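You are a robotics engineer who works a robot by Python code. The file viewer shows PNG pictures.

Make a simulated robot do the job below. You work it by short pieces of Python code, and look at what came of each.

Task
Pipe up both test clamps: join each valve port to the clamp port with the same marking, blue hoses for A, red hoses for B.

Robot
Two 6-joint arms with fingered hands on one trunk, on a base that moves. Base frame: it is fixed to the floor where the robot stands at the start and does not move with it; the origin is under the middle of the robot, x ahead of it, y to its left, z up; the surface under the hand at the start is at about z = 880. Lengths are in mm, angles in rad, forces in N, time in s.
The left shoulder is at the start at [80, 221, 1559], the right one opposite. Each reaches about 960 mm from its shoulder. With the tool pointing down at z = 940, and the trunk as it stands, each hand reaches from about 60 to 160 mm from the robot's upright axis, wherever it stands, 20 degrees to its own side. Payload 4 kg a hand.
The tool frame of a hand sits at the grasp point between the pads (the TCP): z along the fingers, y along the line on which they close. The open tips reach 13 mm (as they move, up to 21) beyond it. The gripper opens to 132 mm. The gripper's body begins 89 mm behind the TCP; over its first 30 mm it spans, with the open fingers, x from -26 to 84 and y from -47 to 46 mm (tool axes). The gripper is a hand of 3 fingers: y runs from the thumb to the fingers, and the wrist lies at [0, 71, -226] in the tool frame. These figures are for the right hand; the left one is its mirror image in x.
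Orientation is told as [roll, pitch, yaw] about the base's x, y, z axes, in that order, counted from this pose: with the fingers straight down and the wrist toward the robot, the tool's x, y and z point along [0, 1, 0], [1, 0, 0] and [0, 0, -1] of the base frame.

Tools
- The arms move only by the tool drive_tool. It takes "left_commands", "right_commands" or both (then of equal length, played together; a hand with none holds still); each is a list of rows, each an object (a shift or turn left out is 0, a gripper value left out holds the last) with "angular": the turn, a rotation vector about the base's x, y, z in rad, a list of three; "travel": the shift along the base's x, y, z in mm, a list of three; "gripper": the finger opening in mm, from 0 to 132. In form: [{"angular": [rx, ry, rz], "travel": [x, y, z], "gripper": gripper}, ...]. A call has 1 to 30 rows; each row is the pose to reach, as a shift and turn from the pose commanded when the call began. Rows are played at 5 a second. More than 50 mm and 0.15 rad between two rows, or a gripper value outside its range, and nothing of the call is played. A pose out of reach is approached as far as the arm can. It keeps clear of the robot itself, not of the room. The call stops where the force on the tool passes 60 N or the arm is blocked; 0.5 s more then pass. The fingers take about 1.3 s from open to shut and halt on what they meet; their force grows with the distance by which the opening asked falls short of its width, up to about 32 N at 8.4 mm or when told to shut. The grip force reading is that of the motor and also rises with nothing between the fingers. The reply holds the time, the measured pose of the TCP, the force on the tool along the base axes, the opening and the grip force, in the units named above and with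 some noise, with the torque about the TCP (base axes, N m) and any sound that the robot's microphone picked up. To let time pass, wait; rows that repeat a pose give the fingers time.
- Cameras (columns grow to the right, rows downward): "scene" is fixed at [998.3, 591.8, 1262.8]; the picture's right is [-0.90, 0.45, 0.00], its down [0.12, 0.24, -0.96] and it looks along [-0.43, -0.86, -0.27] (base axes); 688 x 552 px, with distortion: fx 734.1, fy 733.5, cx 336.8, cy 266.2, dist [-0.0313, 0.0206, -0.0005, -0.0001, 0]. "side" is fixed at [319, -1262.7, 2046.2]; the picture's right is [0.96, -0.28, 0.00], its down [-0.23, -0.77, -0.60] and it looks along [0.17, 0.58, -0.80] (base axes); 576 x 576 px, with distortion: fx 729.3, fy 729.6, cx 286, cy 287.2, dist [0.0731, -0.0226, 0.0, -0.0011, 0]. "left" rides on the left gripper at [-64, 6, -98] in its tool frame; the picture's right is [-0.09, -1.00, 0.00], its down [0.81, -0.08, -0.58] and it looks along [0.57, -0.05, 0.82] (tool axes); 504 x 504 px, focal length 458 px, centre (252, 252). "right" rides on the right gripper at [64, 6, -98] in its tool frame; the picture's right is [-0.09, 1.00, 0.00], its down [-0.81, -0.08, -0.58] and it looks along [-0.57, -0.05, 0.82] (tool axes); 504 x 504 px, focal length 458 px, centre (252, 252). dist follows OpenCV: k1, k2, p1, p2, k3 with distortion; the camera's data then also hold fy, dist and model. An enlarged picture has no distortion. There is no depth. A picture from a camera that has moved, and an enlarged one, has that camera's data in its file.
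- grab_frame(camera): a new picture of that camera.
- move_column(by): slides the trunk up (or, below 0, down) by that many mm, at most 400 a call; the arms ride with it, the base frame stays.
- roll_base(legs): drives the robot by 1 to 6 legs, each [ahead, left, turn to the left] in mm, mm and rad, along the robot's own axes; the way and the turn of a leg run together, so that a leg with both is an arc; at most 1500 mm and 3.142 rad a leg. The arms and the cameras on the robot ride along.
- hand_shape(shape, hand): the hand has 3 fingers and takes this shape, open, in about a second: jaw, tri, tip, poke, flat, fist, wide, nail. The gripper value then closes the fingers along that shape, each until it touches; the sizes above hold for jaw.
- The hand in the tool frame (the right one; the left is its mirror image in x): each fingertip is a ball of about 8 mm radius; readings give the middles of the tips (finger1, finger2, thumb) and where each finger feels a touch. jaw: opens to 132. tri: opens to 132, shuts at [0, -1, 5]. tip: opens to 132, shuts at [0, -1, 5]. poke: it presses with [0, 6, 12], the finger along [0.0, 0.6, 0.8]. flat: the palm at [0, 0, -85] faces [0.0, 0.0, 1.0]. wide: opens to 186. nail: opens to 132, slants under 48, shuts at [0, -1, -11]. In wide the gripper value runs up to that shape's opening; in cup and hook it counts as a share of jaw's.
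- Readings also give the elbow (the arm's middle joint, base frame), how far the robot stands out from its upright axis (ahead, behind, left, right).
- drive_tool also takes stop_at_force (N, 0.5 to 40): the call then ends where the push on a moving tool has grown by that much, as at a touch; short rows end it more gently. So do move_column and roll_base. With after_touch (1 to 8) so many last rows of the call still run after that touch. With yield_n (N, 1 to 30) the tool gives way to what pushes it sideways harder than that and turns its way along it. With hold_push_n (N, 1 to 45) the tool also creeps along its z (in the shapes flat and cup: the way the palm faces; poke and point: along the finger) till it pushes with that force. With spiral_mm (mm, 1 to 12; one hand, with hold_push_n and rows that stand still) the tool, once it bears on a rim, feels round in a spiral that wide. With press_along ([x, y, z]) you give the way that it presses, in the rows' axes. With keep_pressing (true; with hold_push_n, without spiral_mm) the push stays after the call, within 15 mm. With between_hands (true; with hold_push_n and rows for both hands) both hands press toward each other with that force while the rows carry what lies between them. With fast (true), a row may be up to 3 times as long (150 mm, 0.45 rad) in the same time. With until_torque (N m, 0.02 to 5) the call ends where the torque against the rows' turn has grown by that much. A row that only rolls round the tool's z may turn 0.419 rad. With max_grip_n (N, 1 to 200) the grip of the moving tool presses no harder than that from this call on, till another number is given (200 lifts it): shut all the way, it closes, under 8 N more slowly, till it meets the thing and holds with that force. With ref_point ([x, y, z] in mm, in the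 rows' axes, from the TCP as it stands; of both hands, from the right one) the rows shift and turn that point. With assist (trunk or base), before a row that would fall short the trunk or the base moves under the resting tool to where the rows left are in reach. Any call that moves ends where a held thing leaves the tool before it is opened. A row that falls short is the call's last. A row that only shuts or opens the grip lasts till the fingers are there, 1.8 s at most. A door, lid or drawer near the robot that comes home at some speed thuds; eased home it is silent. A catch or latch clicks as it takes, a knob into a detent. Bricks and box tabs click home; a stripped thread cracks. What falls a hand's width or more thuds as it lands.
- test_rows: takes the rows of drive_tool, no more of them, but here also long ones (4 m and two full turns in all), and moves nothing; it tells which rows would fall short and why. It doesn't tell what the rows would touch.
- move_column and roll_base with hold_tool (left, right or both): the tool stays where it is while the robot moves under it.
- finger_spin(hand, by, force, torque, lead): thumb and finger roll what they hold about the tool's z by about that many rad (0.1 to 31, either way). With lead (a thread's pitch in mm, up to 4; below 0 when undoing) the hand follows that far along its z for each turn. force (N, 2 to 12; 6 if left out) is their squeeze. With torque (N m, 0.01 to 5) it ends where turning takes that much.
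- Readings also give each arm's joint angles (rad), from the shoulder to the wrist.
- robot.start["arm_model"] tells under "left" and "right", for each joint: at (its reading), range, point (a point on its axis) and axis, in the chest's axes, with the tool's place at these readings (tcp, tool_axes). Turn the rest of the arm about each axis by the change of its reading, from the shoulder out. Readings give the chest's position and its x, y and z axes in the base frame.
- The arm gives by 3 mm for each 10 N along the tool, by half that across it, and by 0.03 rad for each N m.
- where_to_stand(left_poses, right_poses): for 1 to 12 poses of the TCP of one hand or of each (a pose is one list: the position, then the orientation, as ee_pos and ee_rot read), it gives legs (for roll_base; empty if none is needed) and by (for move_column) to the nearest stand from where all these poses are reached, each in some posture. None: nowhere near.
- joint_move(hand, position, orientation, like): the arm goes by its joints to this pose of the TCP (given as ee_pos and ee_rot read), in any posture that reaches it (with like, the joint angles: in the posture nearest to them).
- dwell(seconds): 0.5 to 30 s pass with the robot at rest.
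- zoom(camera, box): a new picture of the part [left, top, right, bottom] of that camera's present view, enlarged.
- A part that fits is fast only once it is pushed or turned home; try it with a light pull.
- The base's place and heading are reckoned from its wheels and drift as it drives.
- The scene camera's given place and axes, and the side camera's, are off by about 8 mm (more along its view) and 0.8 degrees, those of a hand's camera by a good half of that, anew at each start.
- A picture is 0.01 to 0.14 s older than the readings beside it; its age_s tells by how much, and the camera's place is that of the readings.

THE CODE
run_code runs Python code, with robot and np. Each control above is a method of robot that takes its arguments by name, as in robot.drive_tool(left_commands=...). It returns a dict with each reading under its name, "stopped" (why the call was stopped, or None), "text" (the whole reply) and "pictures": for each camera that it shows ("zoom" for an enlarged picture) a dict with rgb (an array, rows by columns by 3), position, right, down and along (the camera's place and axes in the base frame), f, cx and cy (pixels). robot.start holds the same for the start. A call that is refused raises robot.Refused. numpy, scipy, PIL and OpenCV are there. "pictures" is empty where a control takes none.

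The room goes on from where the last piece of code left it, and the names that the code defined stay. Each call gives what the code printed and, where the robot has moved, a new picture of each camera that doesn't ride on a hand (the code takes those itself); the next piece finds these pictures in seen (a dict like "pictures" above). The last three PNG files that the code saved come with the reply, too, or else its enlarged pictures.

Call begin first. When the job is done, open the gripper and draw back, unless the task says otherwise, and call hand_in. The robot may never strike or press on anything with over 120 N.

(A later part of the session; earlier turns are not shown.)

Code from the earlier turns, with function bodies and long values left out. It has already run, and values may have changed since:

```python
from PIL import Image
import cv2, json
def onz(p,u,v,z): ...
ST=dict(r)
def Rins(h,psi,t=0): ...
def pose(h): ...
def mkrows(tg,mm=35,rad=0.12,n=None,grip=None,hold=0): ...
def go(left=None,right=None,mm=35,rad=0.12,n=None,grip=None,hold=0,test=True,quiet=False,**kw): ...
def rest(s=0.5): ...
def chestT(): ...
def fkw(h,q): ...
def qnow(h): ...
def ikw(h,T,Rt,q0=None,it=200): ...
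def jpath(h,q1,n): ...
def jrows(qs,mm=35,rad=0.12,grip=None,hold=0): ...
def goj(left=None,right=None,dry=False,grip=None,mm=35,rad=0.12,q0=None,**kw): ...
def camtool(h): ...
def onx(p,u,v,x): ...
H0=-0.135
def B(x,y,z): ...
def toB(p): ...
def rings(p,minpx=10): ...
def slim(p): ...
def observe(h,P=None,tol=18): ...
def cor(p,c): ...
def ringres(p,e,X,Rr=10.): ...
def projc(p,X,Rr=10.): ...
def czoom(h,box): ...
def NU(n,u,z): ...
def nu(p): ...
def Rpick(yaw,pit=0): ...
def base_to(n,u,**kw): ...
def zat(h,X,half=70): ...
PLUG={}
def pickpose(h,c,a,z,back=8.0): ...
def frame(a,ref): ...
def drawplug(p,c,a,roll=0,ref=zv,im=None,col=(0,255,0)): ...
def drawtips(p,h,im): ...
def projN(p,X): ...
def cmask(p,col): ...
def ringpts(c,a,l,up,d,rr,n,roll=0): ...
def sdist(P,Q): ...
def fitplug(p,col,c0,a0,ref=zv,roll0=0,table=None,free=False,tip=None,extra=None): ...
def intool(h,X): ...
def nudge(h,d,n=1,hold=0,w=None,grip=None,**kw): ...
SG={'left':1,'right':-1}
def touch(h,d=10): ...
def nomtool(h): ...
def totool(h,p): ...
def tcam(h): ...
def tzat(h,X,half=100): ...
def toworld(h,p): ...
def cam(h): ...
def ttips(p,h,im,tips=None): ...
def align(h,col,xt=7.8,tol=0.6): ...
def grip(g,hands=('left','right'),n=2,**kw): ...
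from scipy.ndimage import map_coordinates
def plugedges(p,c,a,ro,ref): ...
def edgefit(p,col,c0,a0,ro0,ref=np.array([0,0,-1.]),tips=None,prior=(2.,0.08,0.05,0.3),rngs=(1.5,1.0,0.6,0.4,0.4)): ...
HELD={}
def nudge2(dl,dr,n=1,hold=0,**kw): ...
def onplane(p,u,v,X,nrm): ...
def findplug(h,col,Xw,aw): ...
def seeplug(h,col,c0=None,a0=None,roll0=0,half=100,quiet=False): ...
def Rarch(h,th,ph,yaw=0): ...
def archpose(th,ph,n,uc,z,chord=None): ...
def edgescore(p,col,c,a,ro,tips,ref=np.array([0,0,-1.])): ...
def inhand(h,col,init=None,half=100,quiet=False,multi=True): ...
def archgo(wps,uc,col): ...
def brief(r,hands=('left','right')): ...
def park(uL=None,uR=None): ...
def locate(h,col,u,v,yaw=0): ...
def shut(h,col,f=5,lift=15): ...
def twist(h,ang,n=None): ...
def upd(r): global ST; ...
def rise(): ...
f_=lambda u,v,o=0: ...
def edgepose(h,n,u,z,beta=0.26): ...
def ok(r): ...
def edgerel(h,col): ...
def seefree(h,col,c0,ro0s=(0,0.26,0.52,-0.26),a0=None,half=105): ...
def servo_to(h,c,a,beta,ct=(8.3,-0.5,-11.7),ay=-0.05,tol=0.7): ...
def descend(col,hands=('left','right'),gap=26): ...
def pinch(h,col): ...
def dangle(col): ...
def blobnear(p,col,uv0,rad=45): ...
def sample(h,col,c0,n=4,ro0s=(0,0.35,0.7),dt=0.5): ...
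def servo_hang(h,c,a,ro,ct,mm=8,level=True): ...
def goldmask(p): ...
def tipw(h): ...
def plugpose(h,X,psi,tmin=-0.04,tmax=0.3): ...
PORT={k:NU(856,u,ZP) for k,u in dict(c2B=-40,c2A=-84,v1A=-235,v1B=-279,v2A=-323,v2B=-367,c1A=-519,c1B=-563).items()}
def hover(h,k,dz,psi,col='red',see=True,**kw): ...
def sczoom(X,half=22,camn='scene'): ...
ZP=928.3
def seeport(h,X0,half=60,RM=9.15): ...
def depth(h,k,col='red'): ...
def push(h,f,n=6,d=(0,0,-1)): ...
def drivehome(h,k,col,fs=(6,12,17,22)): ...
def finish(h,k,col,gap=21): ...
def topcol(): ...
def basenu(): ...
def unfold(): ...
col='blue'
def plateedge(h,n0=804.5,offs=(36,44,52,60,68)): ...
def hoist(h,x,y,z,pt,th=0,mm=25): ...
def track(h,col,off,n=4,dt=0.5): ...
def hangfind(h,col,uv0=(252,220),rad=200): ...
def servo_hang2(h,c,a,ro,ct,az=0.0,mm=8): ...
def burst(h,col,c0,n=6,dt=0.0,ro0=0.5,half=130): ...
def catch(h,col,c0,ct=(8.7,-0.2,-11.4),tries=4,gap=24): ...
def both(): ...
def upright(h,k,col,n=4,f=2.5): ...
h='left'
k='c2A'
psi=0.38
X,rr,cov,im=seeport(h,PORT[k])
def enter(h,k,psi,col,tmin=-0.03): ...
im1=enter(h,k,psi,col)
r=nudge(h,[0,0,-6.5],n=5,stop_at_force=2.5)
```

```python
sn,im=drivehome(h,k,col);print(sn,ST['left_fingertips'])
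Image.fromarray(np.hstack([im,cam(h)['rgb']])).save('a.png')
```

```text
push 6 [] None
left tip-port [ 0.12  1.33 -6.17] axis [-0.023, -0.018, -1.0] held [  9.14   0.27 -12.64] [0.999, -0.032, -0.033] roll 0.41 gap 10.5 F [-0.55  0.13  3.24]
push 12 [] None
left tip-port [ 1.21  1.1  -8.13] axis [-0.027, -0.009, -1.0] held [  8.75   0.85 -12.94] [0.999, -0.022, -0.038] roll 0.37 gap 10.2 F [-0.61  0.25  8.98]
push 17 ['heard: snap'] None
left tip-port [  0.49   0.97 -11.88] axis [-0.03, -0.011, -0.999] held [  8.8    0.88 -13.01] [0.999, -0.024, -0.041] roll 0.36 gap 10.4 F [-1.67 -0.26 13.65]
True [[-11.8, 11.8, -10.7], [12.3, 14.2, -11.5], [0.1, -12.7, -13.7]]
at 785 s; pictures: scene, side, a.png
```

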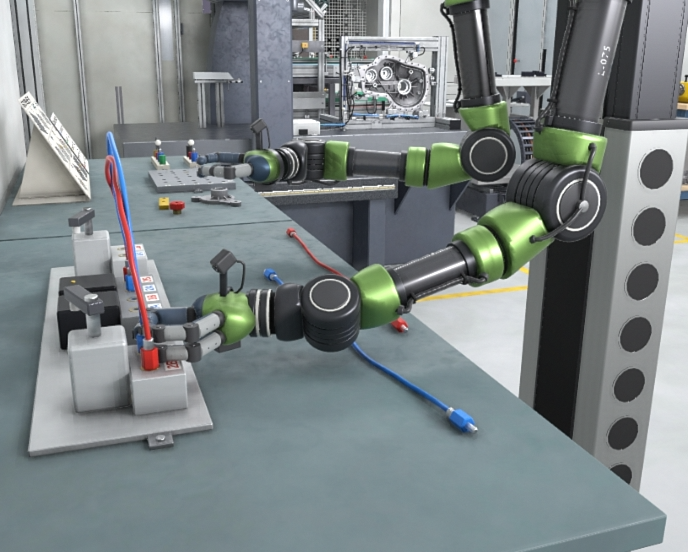

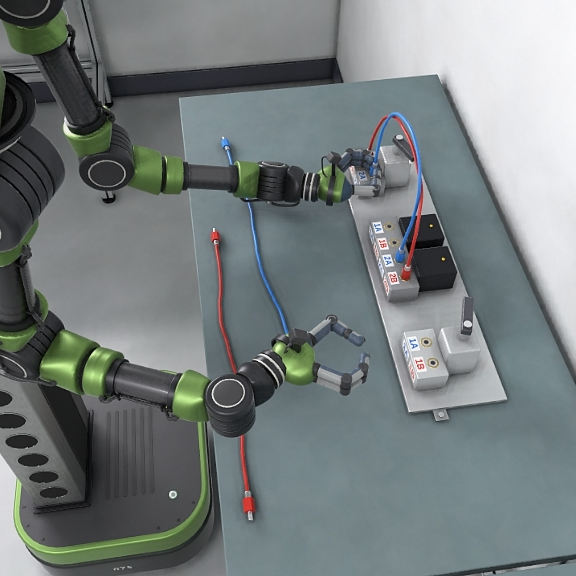

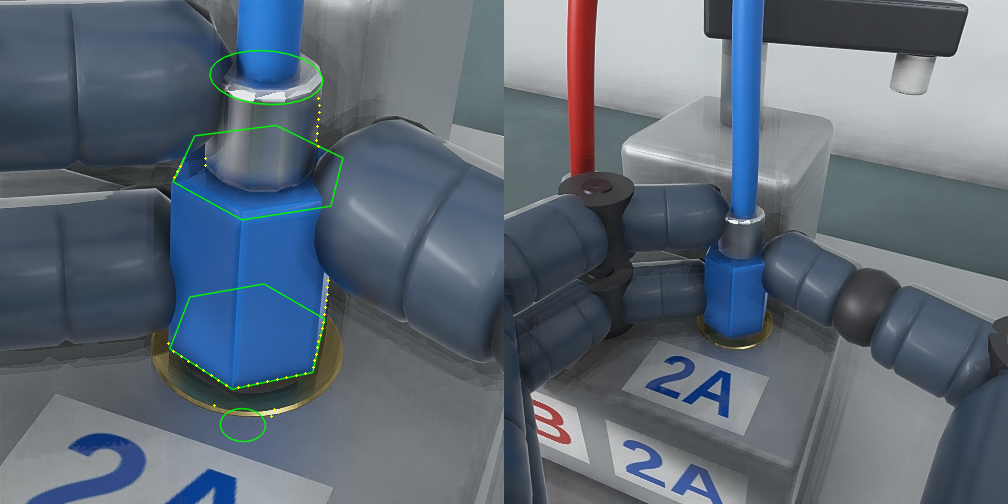

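```python
im=finish(h,k,col)
Image.fromarray(np.hstack([im,cam(h)['rgb']])).save('a.png')
```

```text
push 2: [] left tip-port [  0.25   0.88 -11.93] axis [-0.025, -0.014, -1.0] held [  9.21   0.82 -12.94] [0.999, -0.028, -0.032] roll 0.36 gap 10.3 F [-0.7  -1.02  4.59]
  pull 4: [] left tip-port [ -0.02   1.62 -12.96] axis [-0.009, -0.015, -1.0] held [  9.78   0.64 -12.97] [0.999, -0.036, -0.022] roll 0.35 gap 10.4 F [ 0.18 -1.58 -6.18]
  push 16: [] left tip-port [ -0.65   1.54 -12.91] axis [-0.02, 0.002, -1.0] held [  8.56   1.04 -13.17] [0.999, -0.017, -0.032] roll 0.36 gap 10.5 F [-2.93 -0.75 13.18]
  push 1: [] left tip-port [  0.97   1.4  -12.81] axis [-0.011, -0.008, -1.0] held [  9.22   0.78 -13.17] [0.999, -0.028, -0.023] roll 0.36 gap 10.5 F [-2.27 -2.11  3.66]
t=796 stopped=None
 left nu [820.81 -81.27 974.1 ] F(nu) [ 0.88  0.22 -0.2 ] gap 20.9 gf 0.0
at 796 s; pictures: scene, side, a.png
```

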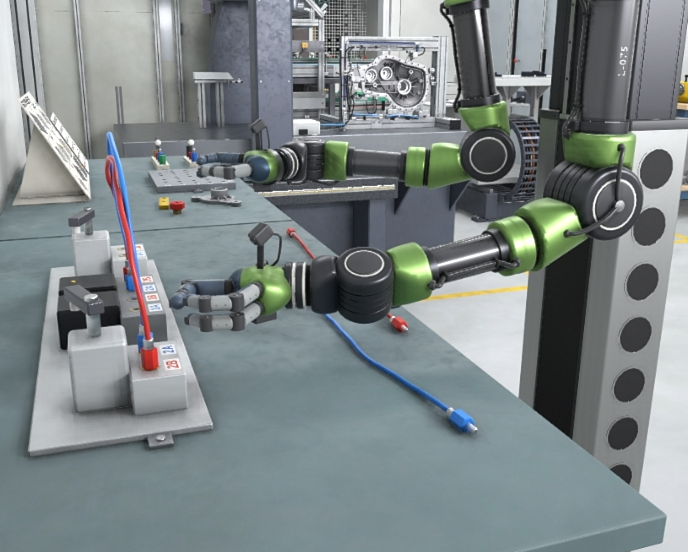

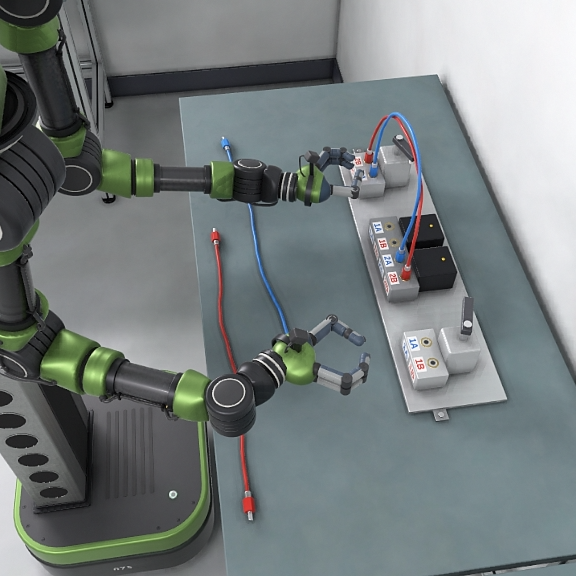

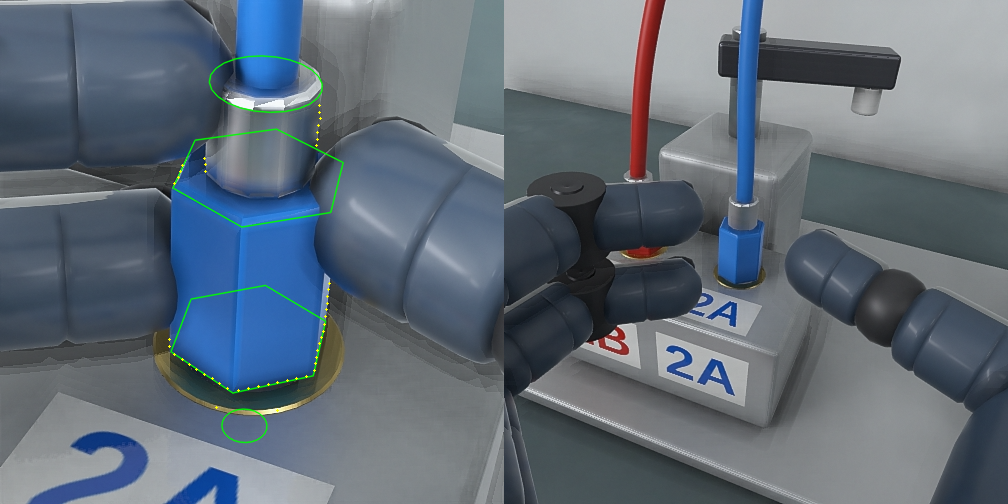

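```python
ok(go(left=(NU(755,-110,1010),Rins('left',H0)),mm=25,rad=0.1,quiet=True))
base_to(52,-195)
unfold()
grip(26,n=1)
Image.fromarray(np.hstack([cam('left')['rgb'],cam('right')['rgb']])).save('a.png')
```

```text
base [  43.63 -194.19    0.  ] -0.131 None
t=807 stopped=None
 left nu [ 613.12   85.9  1013.8 ] F(nu) [ 0.31 -0.06 -0.4 ] gap 20.9 gf 0.0
 right nu [ 613.61 -474.23 1017.5 ] F(nu) [ 0.11 -0.09  0.5 ] gap 21.1 gf 0.0
at 808 s; pictures: scene, side, a.png
```

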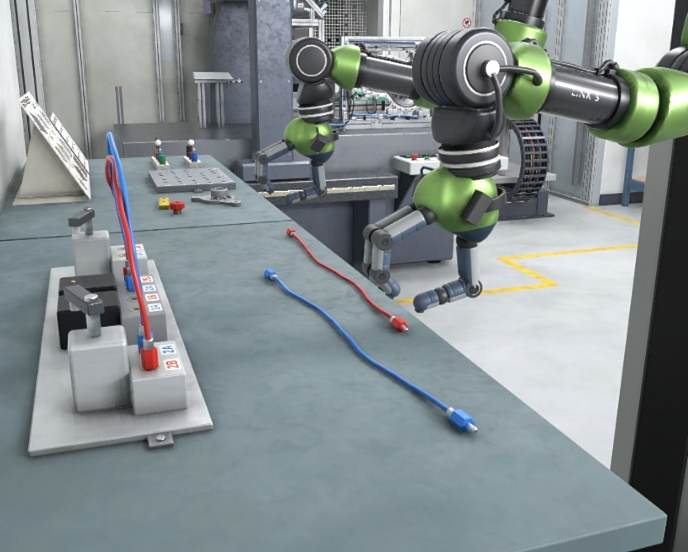

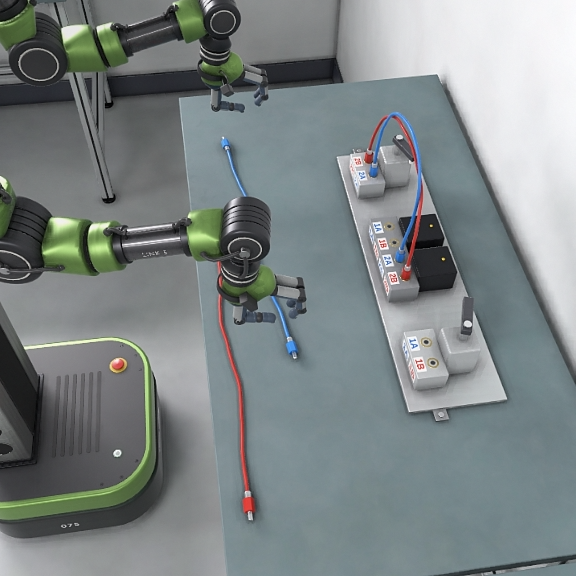

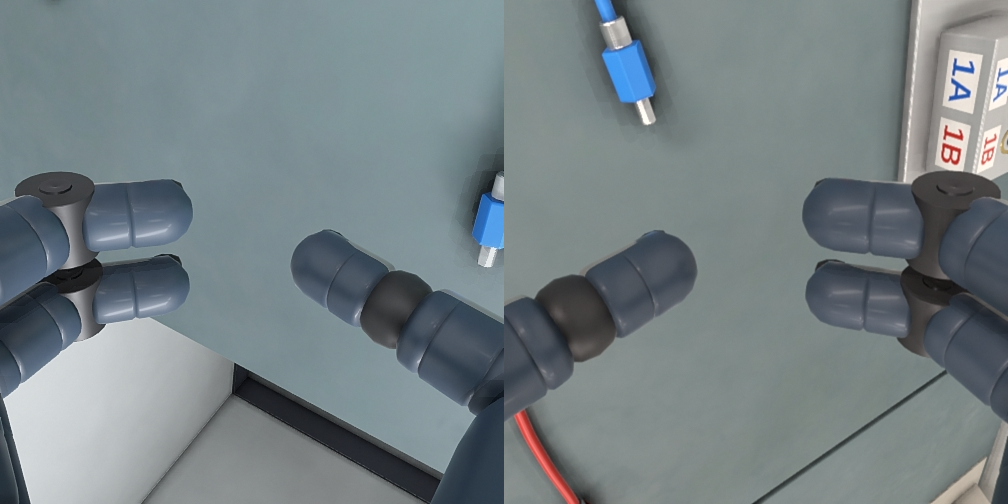

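```python
h='right';col='blue'
im1=locate(h,col,124,70,0.1)
print(toB(PLUG[h][0]))
descend(col,(h,))
c,a,ro,im2,p=seeplug(h,col);print(nu(pose(h)[0]),ST['chest position'])
Image.fromarray(np.hstack([im1,im2])).save('a.png')
```

```text
right plug [ 629.18 -459.1   885.95] [0.127, -0.992, 0.0] err 0.10
[ 584.37 -267.16  885.95]
t=810 stopped=None
 right nu [ 629.86 -449.72  921.1 ] F(nu) [ 0.05  0.41 -0.5 ] gap 25.4 gf 0.1
right plug in tool [-10.33  -1.86   2.64] [-0.999, -0.011, 0.038] roll 0.00 err 0.06
right plug in tool [-7.83  1.39 -2.74] [-0.999, -0.01, 0.042] roll 0.00 err 0.06
right plug in tool [-8.08 -0.15 -2.34] [-0.999, -0.011, 0.041] roll 0.01 err 0.06
[ 628.38 -452.24  886.9 ] [24.7, -200.9, 1554.2]
at 814 s; pictures: scene, side, a.png
```

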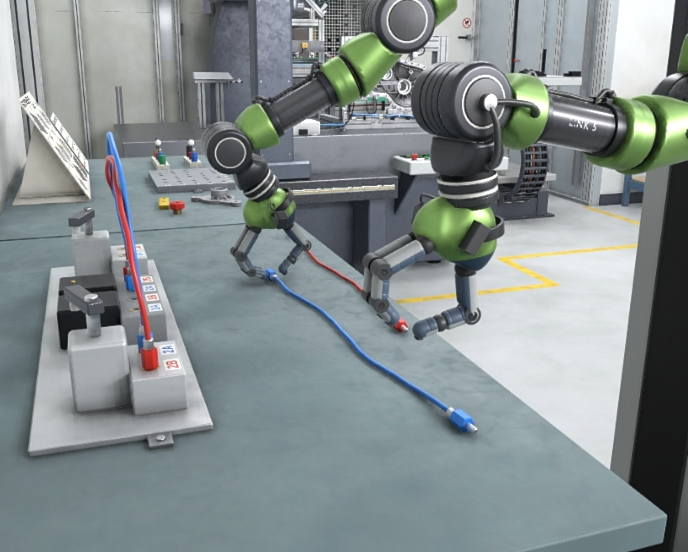

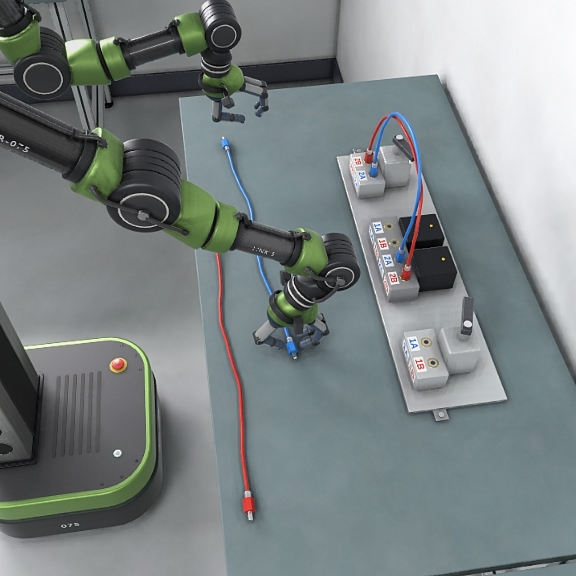

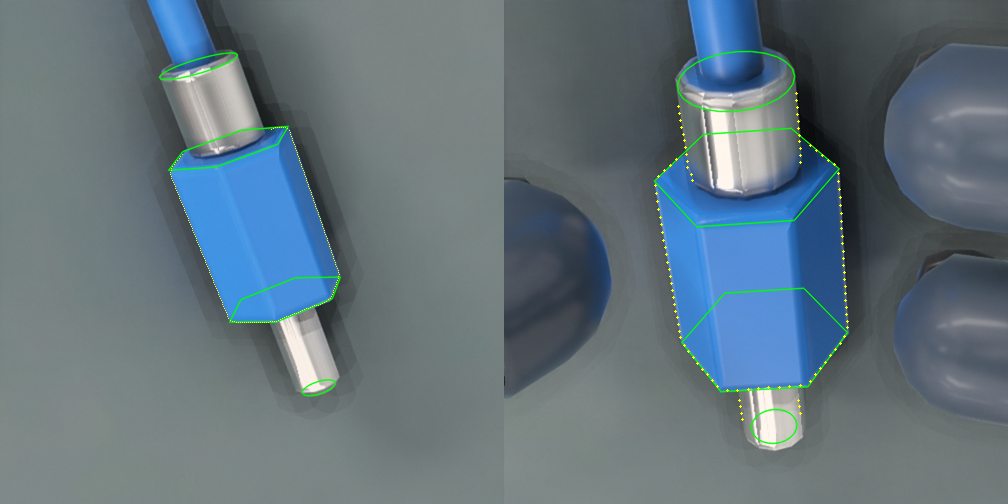

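```python
im1=pinch(h,col)
c=HELD[h][0]
if c[2]<-7.5:
    base_to(165,-185)
    im2=inhand(h,col,multi=False);print(nu(pose(h)[0]),ST['right_fingertips'])
    Image.fromarray(np.hstack([im1,im2])).save('a.png')
```

```text
right touch False [560.3, -532.2, 881.3] [0.7, 0.1, 0.3]
right plug in tool [-8.76  2.18 -8.48] [-0.999, -0.01, 0.037] roll 0.00 err 0.06
Traceback (most recent call last):
  File "code144", line 1, in <module>
    im1=pinch(h,col)
  File "code68", line 13, in pinch
    if c[2]>-8.5 or abs(c[0]*SG[h]-8.0)>2.5: Image.fromarray(im).save('a.png');raise RuntimeError('check')
                                                                               ^^^^^^^^^^^^^^^^^^^^^^^^^^^
RuntimeError: check
at 817 s; pictures: scene, side, a.png
```

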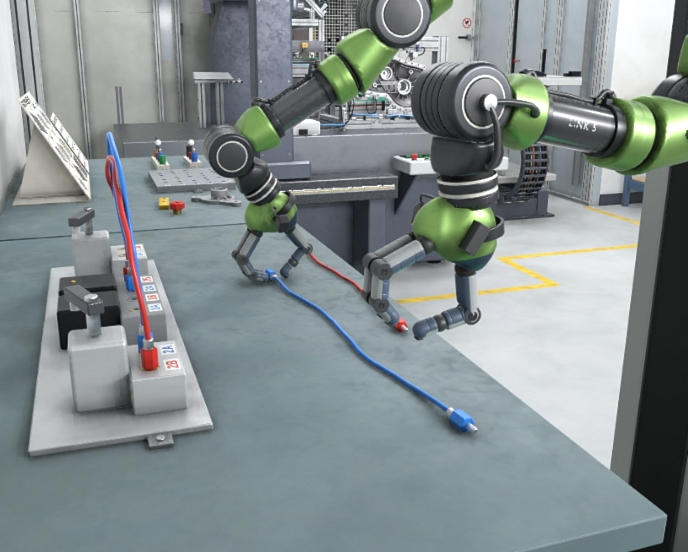

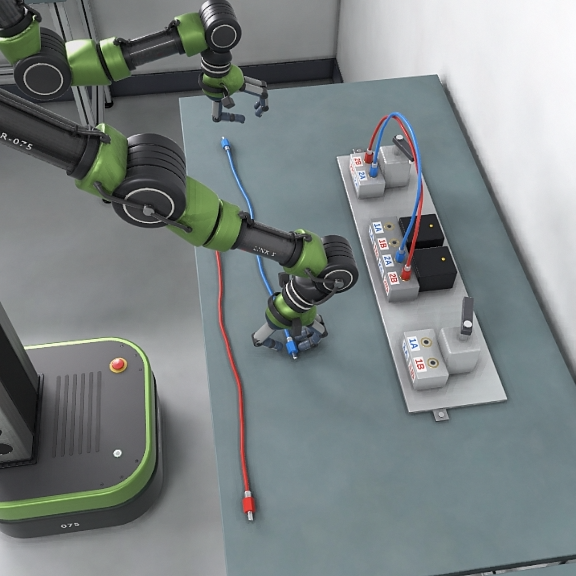

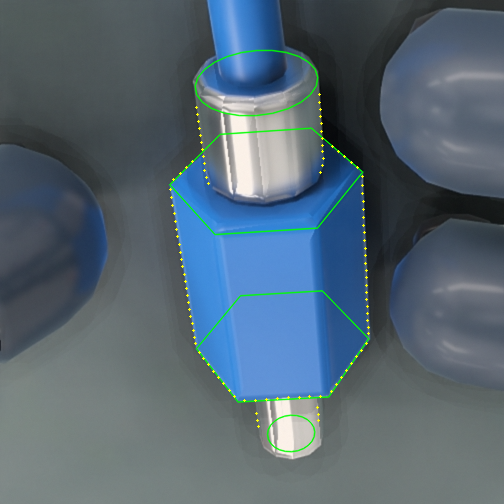

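```python
r=rest(0.5);print(qnow(h),r['right_contact_force'],r.get('right_mean force'),nu(pose(h)[0]),ST['right_fingertips'],ST['chest position'])
print(robot.test_rows(right_commands=[{'travel':[0,0,-4]}])['text'])
```

```text
[ 0.05  0.83  0.    0.15 -0.12 -1.68 -0.15] [-0.6, 0.1, 1.1] [0.12, 0.02, -0.34] [ 625.68 -450.89  880.7 ] [[11.3, 21.0, -12.0], [-12.5, 21.5, -9.9], [-0.4, -21.4, -11.6]] [24.7, -200.9, 1551.3]
right hand would fall short: row 1 (row 1: the arm is stretched; short by 4.0 mm and 0.0 rad; no clear posture reaches the last pose from here; it does with the base 141.0 mm ahead and 141.0 to the left; it does with the tool turned by [0.0, -0.524, 0.0] rad about the base axes; with assist the robot looks for a place from which the rows are in reach)
right fingertips at the last pose, as now bent (base frame): [[581.0, -519.0, 886.0], [581.0, -543.0, 885.0], [538.0, -531.0, 887.0]]
at 818 s; pictures: scene, side
```

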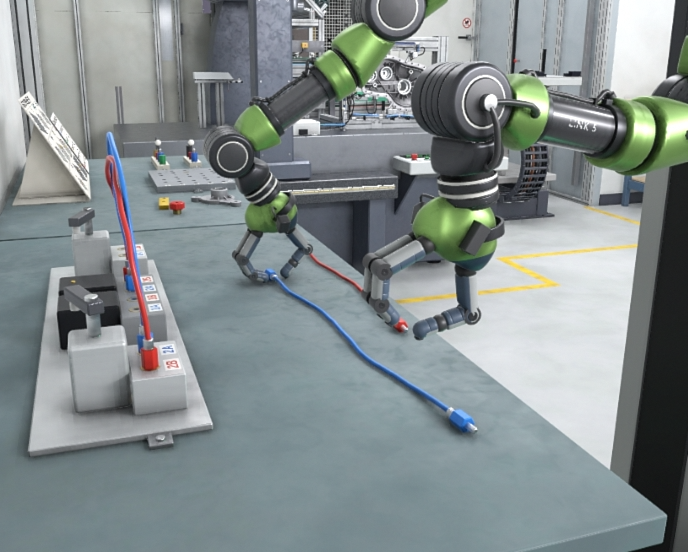

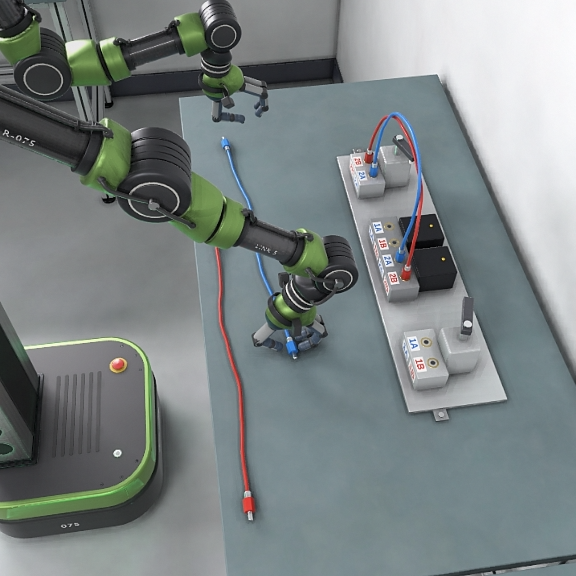

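```python
nudge(h,[0,0,6],n=2)
r=upd(robot.move_column(by=-25,hold_tool='both'));print(r['stopped'],qnow(h))
align(h,col,xt=8.3);align(h,col,xt=8.3,tol=0.9)
im1=pinch(h,col)
c=HELD[h][0]
if c[2]<-7.5:
    base_to(165,-185)
    im2=inhand(h,col,multi=False);print(nu(pose(h)[0]),ST['right_fingertips'])
    Image.fromarray(np.hstack([im1,im2])).save('a.png')
```

```text
None [ 0.05  0.62  0.    0.66 -0.13 -1.98 -0.18]
right plug in tool [-9.63  3.42 -2.62] [-0.999, -0.009, 0.042] roll 0.00 err 0.07
right plug in tool [-7.61 -2.01 -2.77] [-0.999, -0.012, 0.04] roll 0.00 err 0.06
right touch True [560.5, -530.7, 877.4] [-0.3, -0.6, 0.6]
right plug in tool [ -8.61   0.77 -10.55] [-0.999, -0.01, 0.043] roll -0.00 err 0.06
[[11.6, 12.9, -11.7], [-11.7, 14.8, -11.8], [-0.4, -15.4, -13.0]] 14.0 4.0
right held [ -8.66  -0.59 -10.56] [-0.997, -0.063, 0.037] roll -0.05 err 0.13 score 3941 tip [-33.9   -2.19  -9.62] gap 13.4
base [ 168.44 -180.57    0.  ] -0.131 None
right held [ -8.49  -0.67 -10.73] [-0.997, -0.071, 0.03] roll -0.03 err 0.07 score 3782 tip [-33.72  -2.47  -9.97] gap 13.4
[ 745.34 -442.51  887.9 ] [[11.6, 12.9, -11.7], [-11.7, 14.8, -11.8], [-0.1, -15.4, -12.5]]
at 831 s; pictures: scene, side, a.png
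```

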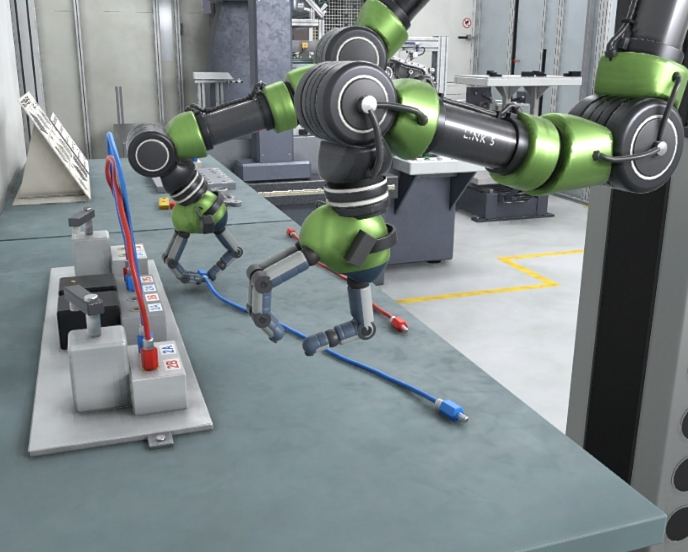

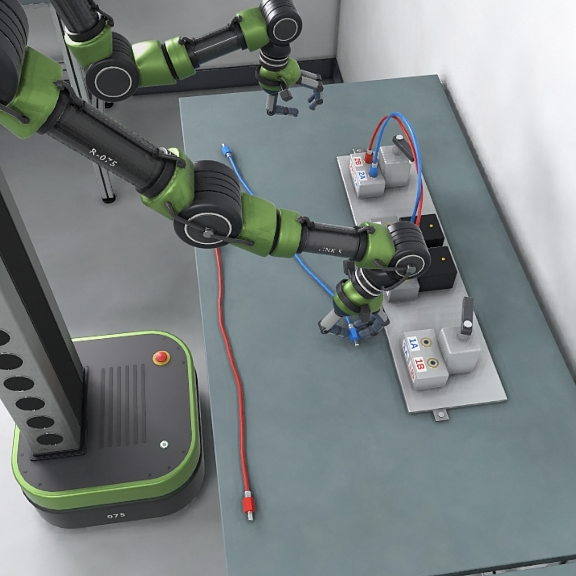

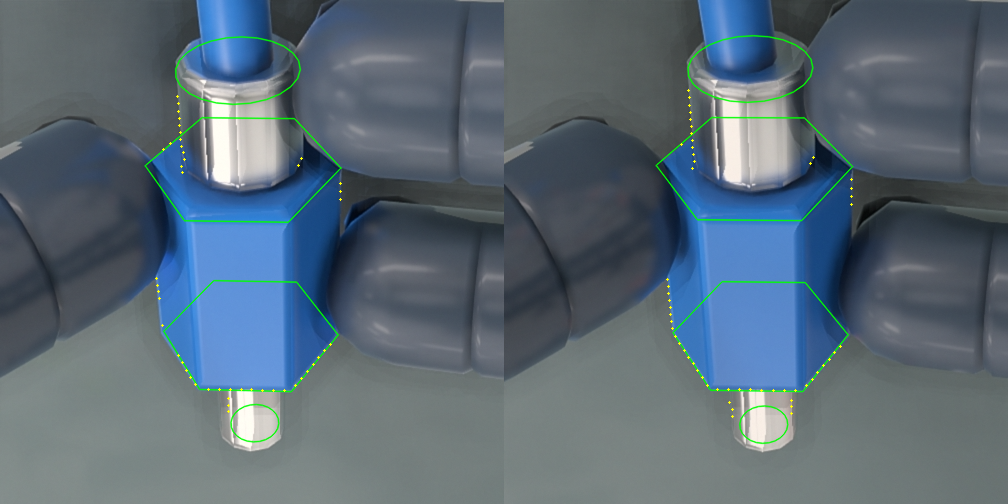

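```python
ok(go(right=edgepose(h,785,-446,904,0.33),mm=14,rad=0.07,quiet=True,stop_at_force=5))
e,im1=edgerel(h,col)
Image.fromarray(im1).save('a.png')
```

```text
right held [ -8.3   -0.33 -10.18] [-0.998, -0.048, 0.038] roll -0.00 err 0.06 score 3492 tip [-33.55  -1.55  -9.23] gap 13.3
edge 792.5 [795.5 792.5 792.5 792.5 792.5] plug [ 785.13 -444.46  902.33] e=-7.4 axis [0.026, -0.998, -0.05]
at 834 s; pictures: scene, side, a.png
```

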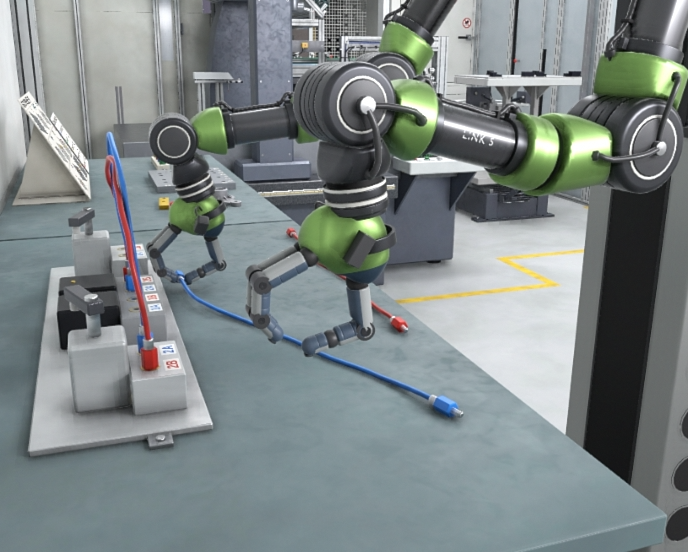

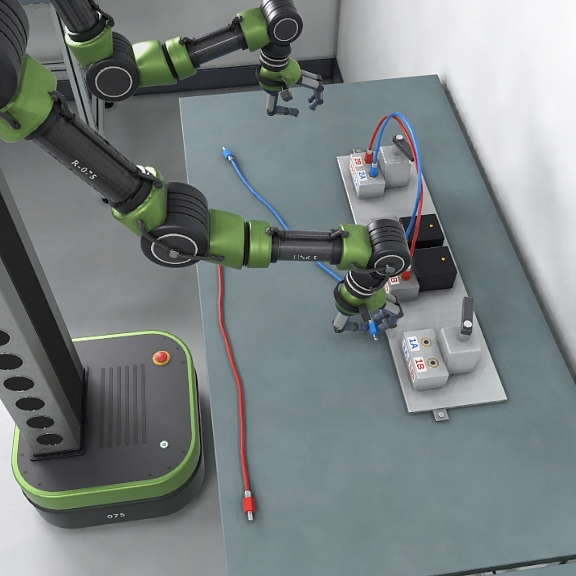

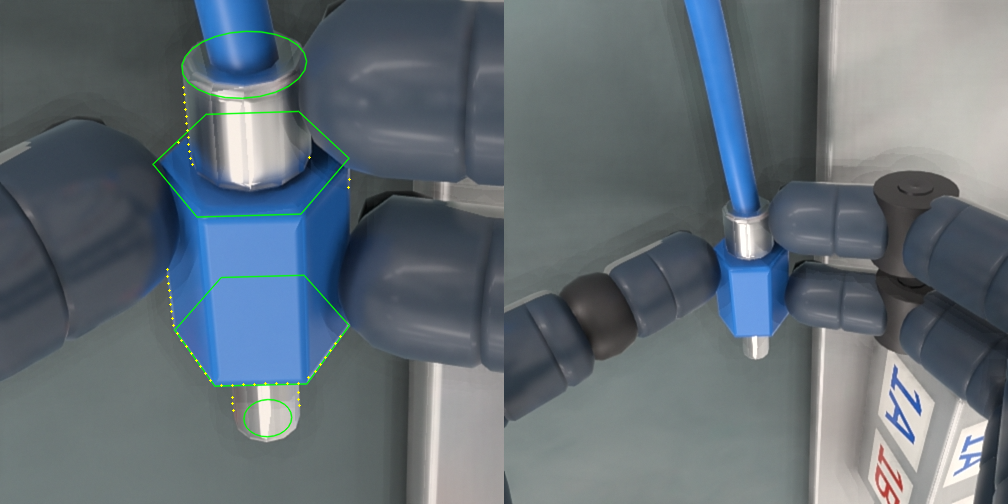

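```python
p=cam(h)
def plateedge(h,n0=804.5,offs=(-70,-60,-50,70,85,100),w=14):
    p=cam(h);T,Rr=pose(h);u0=nu(T)[1];im=cv2.GaussianBlur(p['rgb'],(0,0),0.7).astype(float);out=[]
    ns=np.arange(n0-w,n0+w,0.2)
    for du in offs:
        q=projN(p,[NU(n,u0+SG[h]*du,880) for n in ns])
        s=map_coordinates(im[...,0],[q[:,1],q[:,0]],order=1,mode='nearest');lo=np.median(s[:15]);hi=np.percentile(s,85)
        out.append(ns[np.argmax(s>lo+0.25*(hi-lo))])
    out=np.array(out);good=out[out>n0-w+1]
    return float(np.median(good[-3:])),np.round(out,1),p
print(nu(onz(p,306,420,880)),nu(onz(p,305,480,880)),plateedge(h,offs=(70,85,100,115))[:2])
print(nu(onz(p,375,350,888)))
```

```text
numpy/_core/fromnumeric.py:3860: RuntimeWarning: Mean of empty slice.
  return _methods._mean(a, axis=axis, dtype=dtype,
numpy/_core/_methods.py:144: RuntimeWarning: invalid value encountered in scalar divide
  ret = ret.dtype.type(ret / rcount)
[ 814.2  -543.29  880.  ] [ 815.24 -590.79  880.  ] (nan, array([790.5, 790.5, 790.5, 790.5]))
[ 837.25 -501.52  888.  ]
at 834 s; pictures: none, as the robot has not moved
```

```python
NE=plateedge(h,814,offs=(70,85,100,115));print(NE[:2]);NE=NE[0]
def edgerel(h,col):
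    im=inhand(h,col,multi=False);ne,al,p=plateedge(h,NE,offs=(-50,-40,36,44,52,60),w=9);T,Rr=pose(h);c=nu(T+Rr@HELD[h][0]);print('edge',ne,al,'plug',c,'e=%.1f'%(c[0]-ne),'axis',np.round(nu(Rr@HELD[h][1]),3).tolist())
    return c[0]-ne,np.hstack([im,p['rgb']])
ok(go(right=edgepose(h,NE+19,-450,906,0.33),mm=12,rad=0.07,quiet=True,stop_at_force=4))
ok(go(right=edgepose(h,NE+7,-450,903,0.33),mm=6,rad=0.07,quiet=True,stop_at_force=4))
e,im1=edgerel(h,col)
Image.fromarray(im1).save('a.png')
```

```text
(816.6000000000038, array([815.8, 816.2, 816.6, 816.8]))
right held [-7.66 -0.6  -9.67] [-0.998, -0.069, -0.001] roll -0.05 err 0.05 score 3871 tip [-32.9   -2.35  -9.68] gap 13.2
edge 810.6000000000045 [809.2 809.2 810.2 810.4 810.6 810.8] plug [ 823.27 -448.93  902.76] e=12.7 axis [-0.033, -0.999, -0.022]
at 838 s; pictures: scene, side, a.png
```

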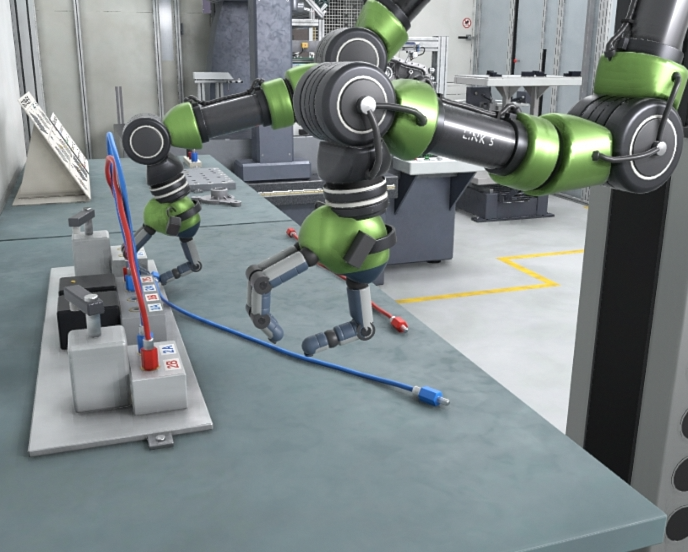

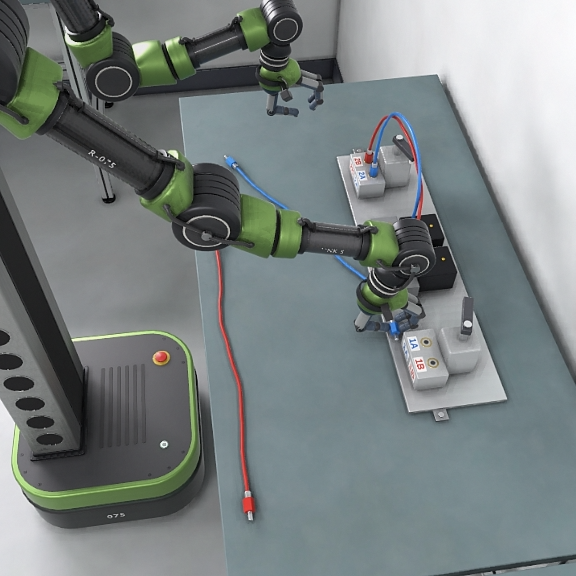

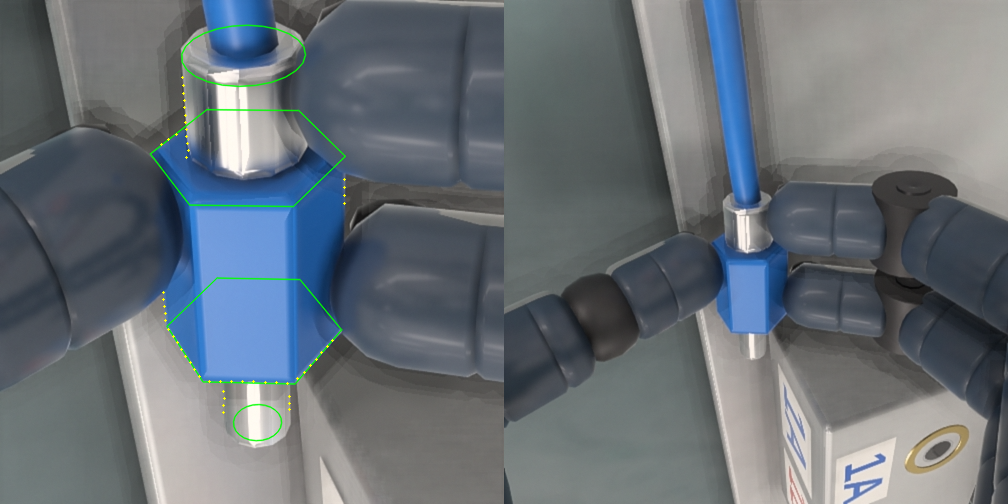

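```python
NE=810.6
nudge(h,NU(7.0-e,2,-1),n=2,hold=1)
r=nudge(h,NU(0,0,-12),n=10,stop_at_force=2);print(r['stopped'],nu(pose(h)[0]),r['right_contact_force'])
e,im1=edgerel(h,col)
Image.fromarray(im1).save('a.png')
```

```text
stopped in row 7 (right hand): the force on the tool changed by as much as was asked; the commanded pose now lies on the row's line, as far along as the tool got [ 821.81 -440.1   888.4 ] [-1.3, -0.9, 1.7]
right held [-7.97 -0.68 -9.52] [-0.998, -0.069, -0.002] roll -0.07 err 0.05 score 3626 tip [-33.21  -2.42  -9.56] gap 12.4
edge 811.4000000000023 [809.6 809.8 811.2 811.4 811.4 811.8] plug [ 818.39 -448.19  897.2 ] e=7.0 axis [-0.033, -0.999, -0.02]
at 841 s; pictures: scene, side, a.png
```

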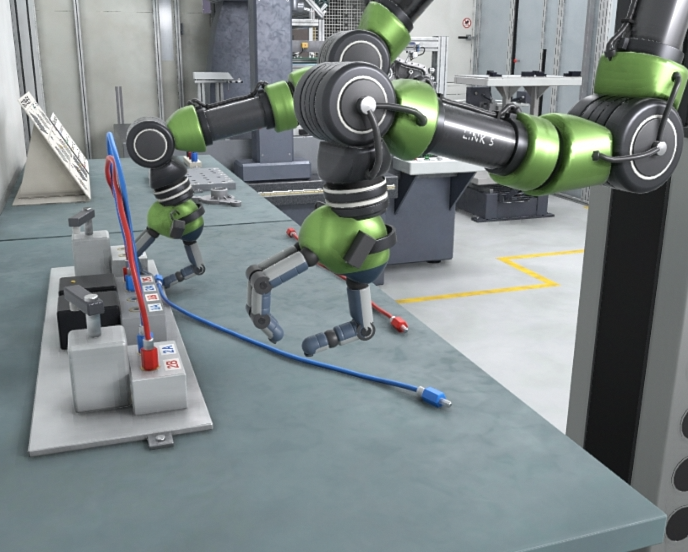

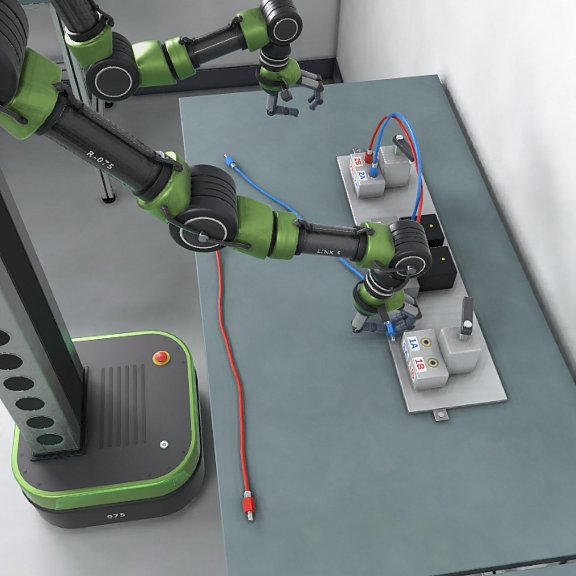

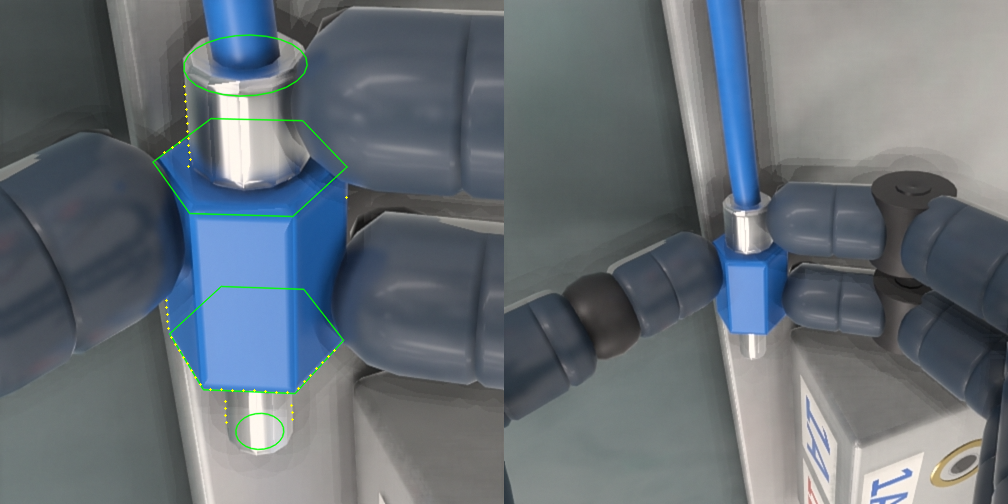

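```python
grip(24,(h,),n=3);HELD.pop(h,None)
T,Rr=pose(h);nudge(h,-Rr[:,2]*3,n=1,hold=1)
c,a,ro,im1=seefree(h,col,[-8,0,-6],ro0s=(0,0.33,0.6,-0.33))
ne,al,p=plateedge(h,NE,offs=(-50,-40,36,44,52,60),w=9);print(ne,al)
T,Rr=pose(h);BLUE1=(T+Rr@c,Rr@a)
Image.fromarray(np.hstack([im1,p['rgb']])).save('a.png')
```

```text
right free plug tool [-10.84   3.88  -4.5 ] [-0.981, 0.168, 0.095] roll 0.33 err 0.05 score 4722 | nu [ 822.57 -450.    897.01] [0.222, -0.974, -0.036]
811.4000000000023 [801.6 801.6 811.  811.2 811.4 811.6]
at 843 s; pictures: scene, side, a.png
```

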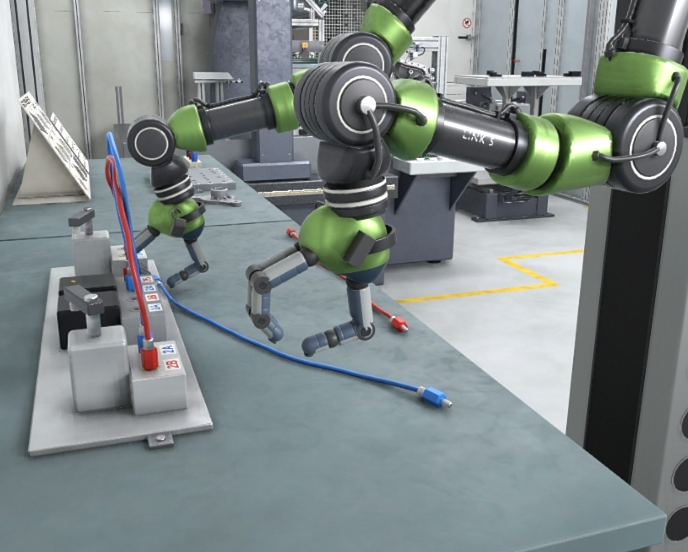

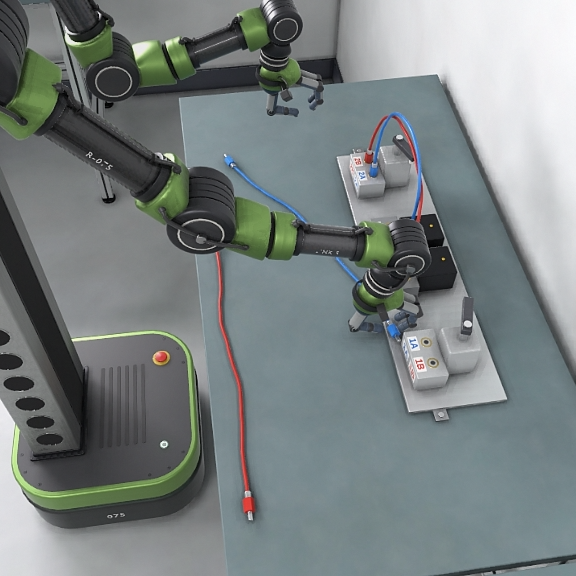

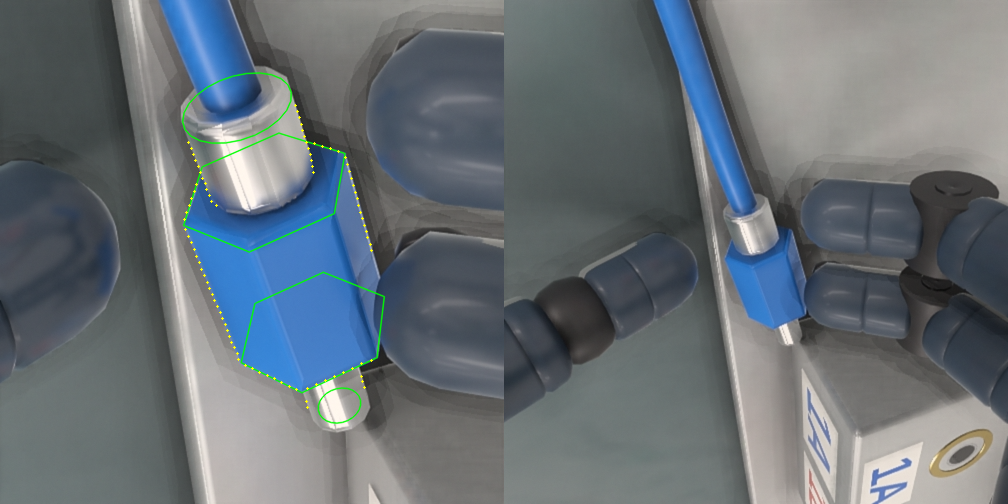

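```python
T,Rr=pose(h);ok(nudge(h,-Rr[:,2]*25+Rr[:,1]*2.0,n=4,stop_at_force=4))
c,a,ro,im1=seefree(h,col,[-11,2,20],ro0s=(0.33,0.6));T,Rr=pose(h);BLUE1=(T+Rr@c,Rr@a)
ok(go(right=(NU(740,-455,975),Rpick(H0,-0.55)),mm=25,quiet=True))
base_to(-55,-470)
topcol();park()
Image.fromarray(np.hstack([im1,cam('right')['rgb']])).save('a.png')
```

```text
right free plug tool [-11.03   2.01  21.73] [-0.981, 0.172, 0.087] roll 0.32 err 0.06 score 4985 | nu [ 823.13 -451.2   895.37] [0.223, -0.974, -0.027]
base [ -60.85 -474.81    0.  ] -0.116 None
t=851 stopped=None
 left nu [ 507.27 -197.32 1014.  ] F(nu) [0.69 0.09 0.3 ] gap 25.7 gf 0.0
 right nu [ 510.57 -755.05 1013.9 ] F(nu) [-0.73 -0.6   0.  ] gap 25.3 gf 0.1
at 851 s; pictures: scene, side, a.png
```

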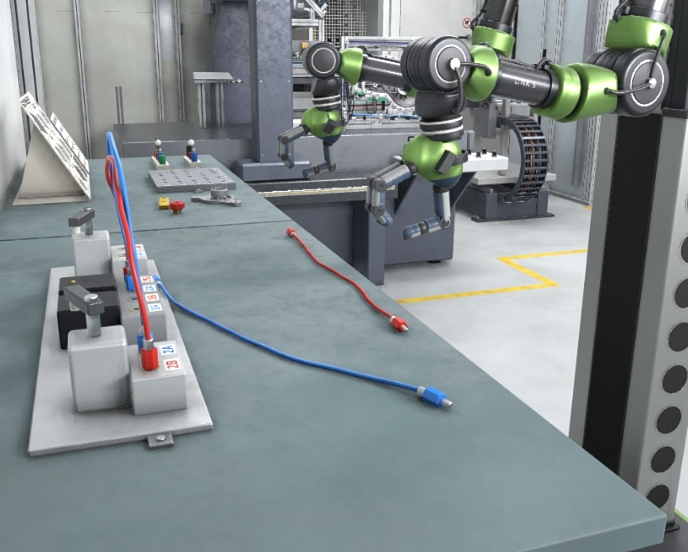

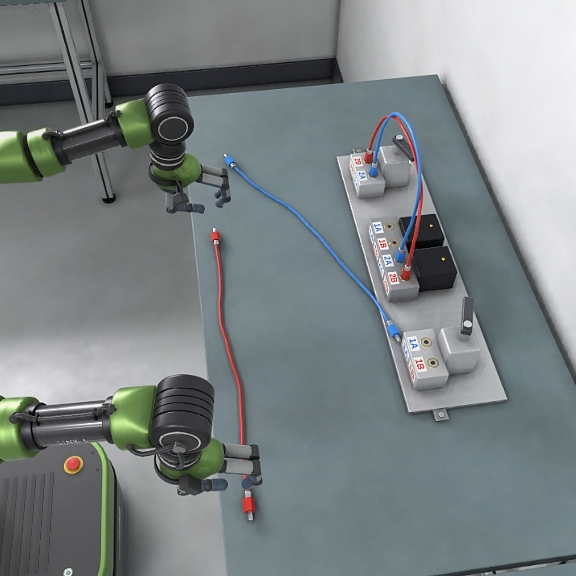

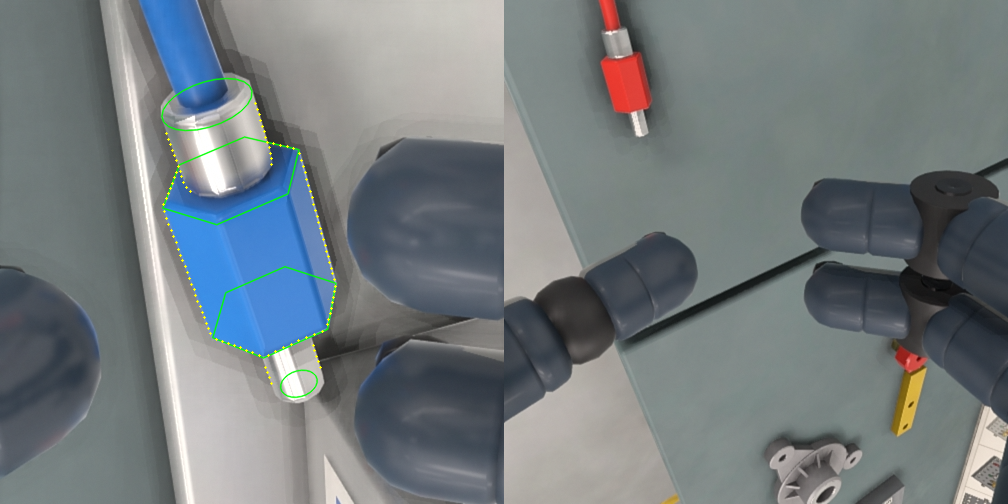

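```python
h='right';col='red'
im1=locate(h,col,122,82,0.0)
xb=toB(PLUG[h][0]);print(xb)
if abs(xb[0]-568)>10:
    bn=basenu();base_to(bn[0]+xb[0]-568,bn[1]);im1=findplug(h,col,*PLUG[h]);print(toB(PLUG[h][0]))
descend(col,(h,))
c,a,ro,im2,p=seeplug(h,col);print(nu(pose(h)[0]),ST['chest position'],qnow(h))
print(robot.test_rows(right_commands=[{'travel':[0,0,-14]}])['text'])
Image.fromarray(np.hstack([im1,im2])).save('a.png')
```

```text
right plug [ 521.39 -742.62  887.38] [0.014, -1.0, 0.0] err 0.11
[ 577.05 -278.92  887.38]
t=853 stopped=None
 right nu [ 521.19 -733.73  920.5 ] F(nu) [-1.05 -0.45 -0.1 ] gap 27.0 gf 0.0
right plug in tool [-8.1  -1.56  4.02] [-0.999, 0.001, 0.032] roll 0.00 err 0.06
right plug in tool [-9.74  0.89 -3.41] [-1.0, 0.004, 0.023] roll 0.01 err 0.06
right plug in tool [-7.2   1.06 -3.25] [-1.0, 0.003, 0.025] roll 0.01 err 0.06
[ 520.   -736.11  884.  ] [-120.7, -466.9, 1555.6] [ 0.08  0.79  0.    0.26 -0.05 -1.75 -0.07]
right hand would fall short: row 1 (row 1: the arm is stretched; short by 13.0 mm and 0.0 rad; the last pose is in reach with the trunk moved by -50.0 mm; with assist the robot looks for a place from which the rows are in reach)
right fingertips at the last pose, as now bent (base frame): [[439.0, -790.0, 883.0], [436.0, -814.0, 883.0], [395.0, -797.0, 884.0]]
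at 857 s; pictures: scene, side, a.png
```

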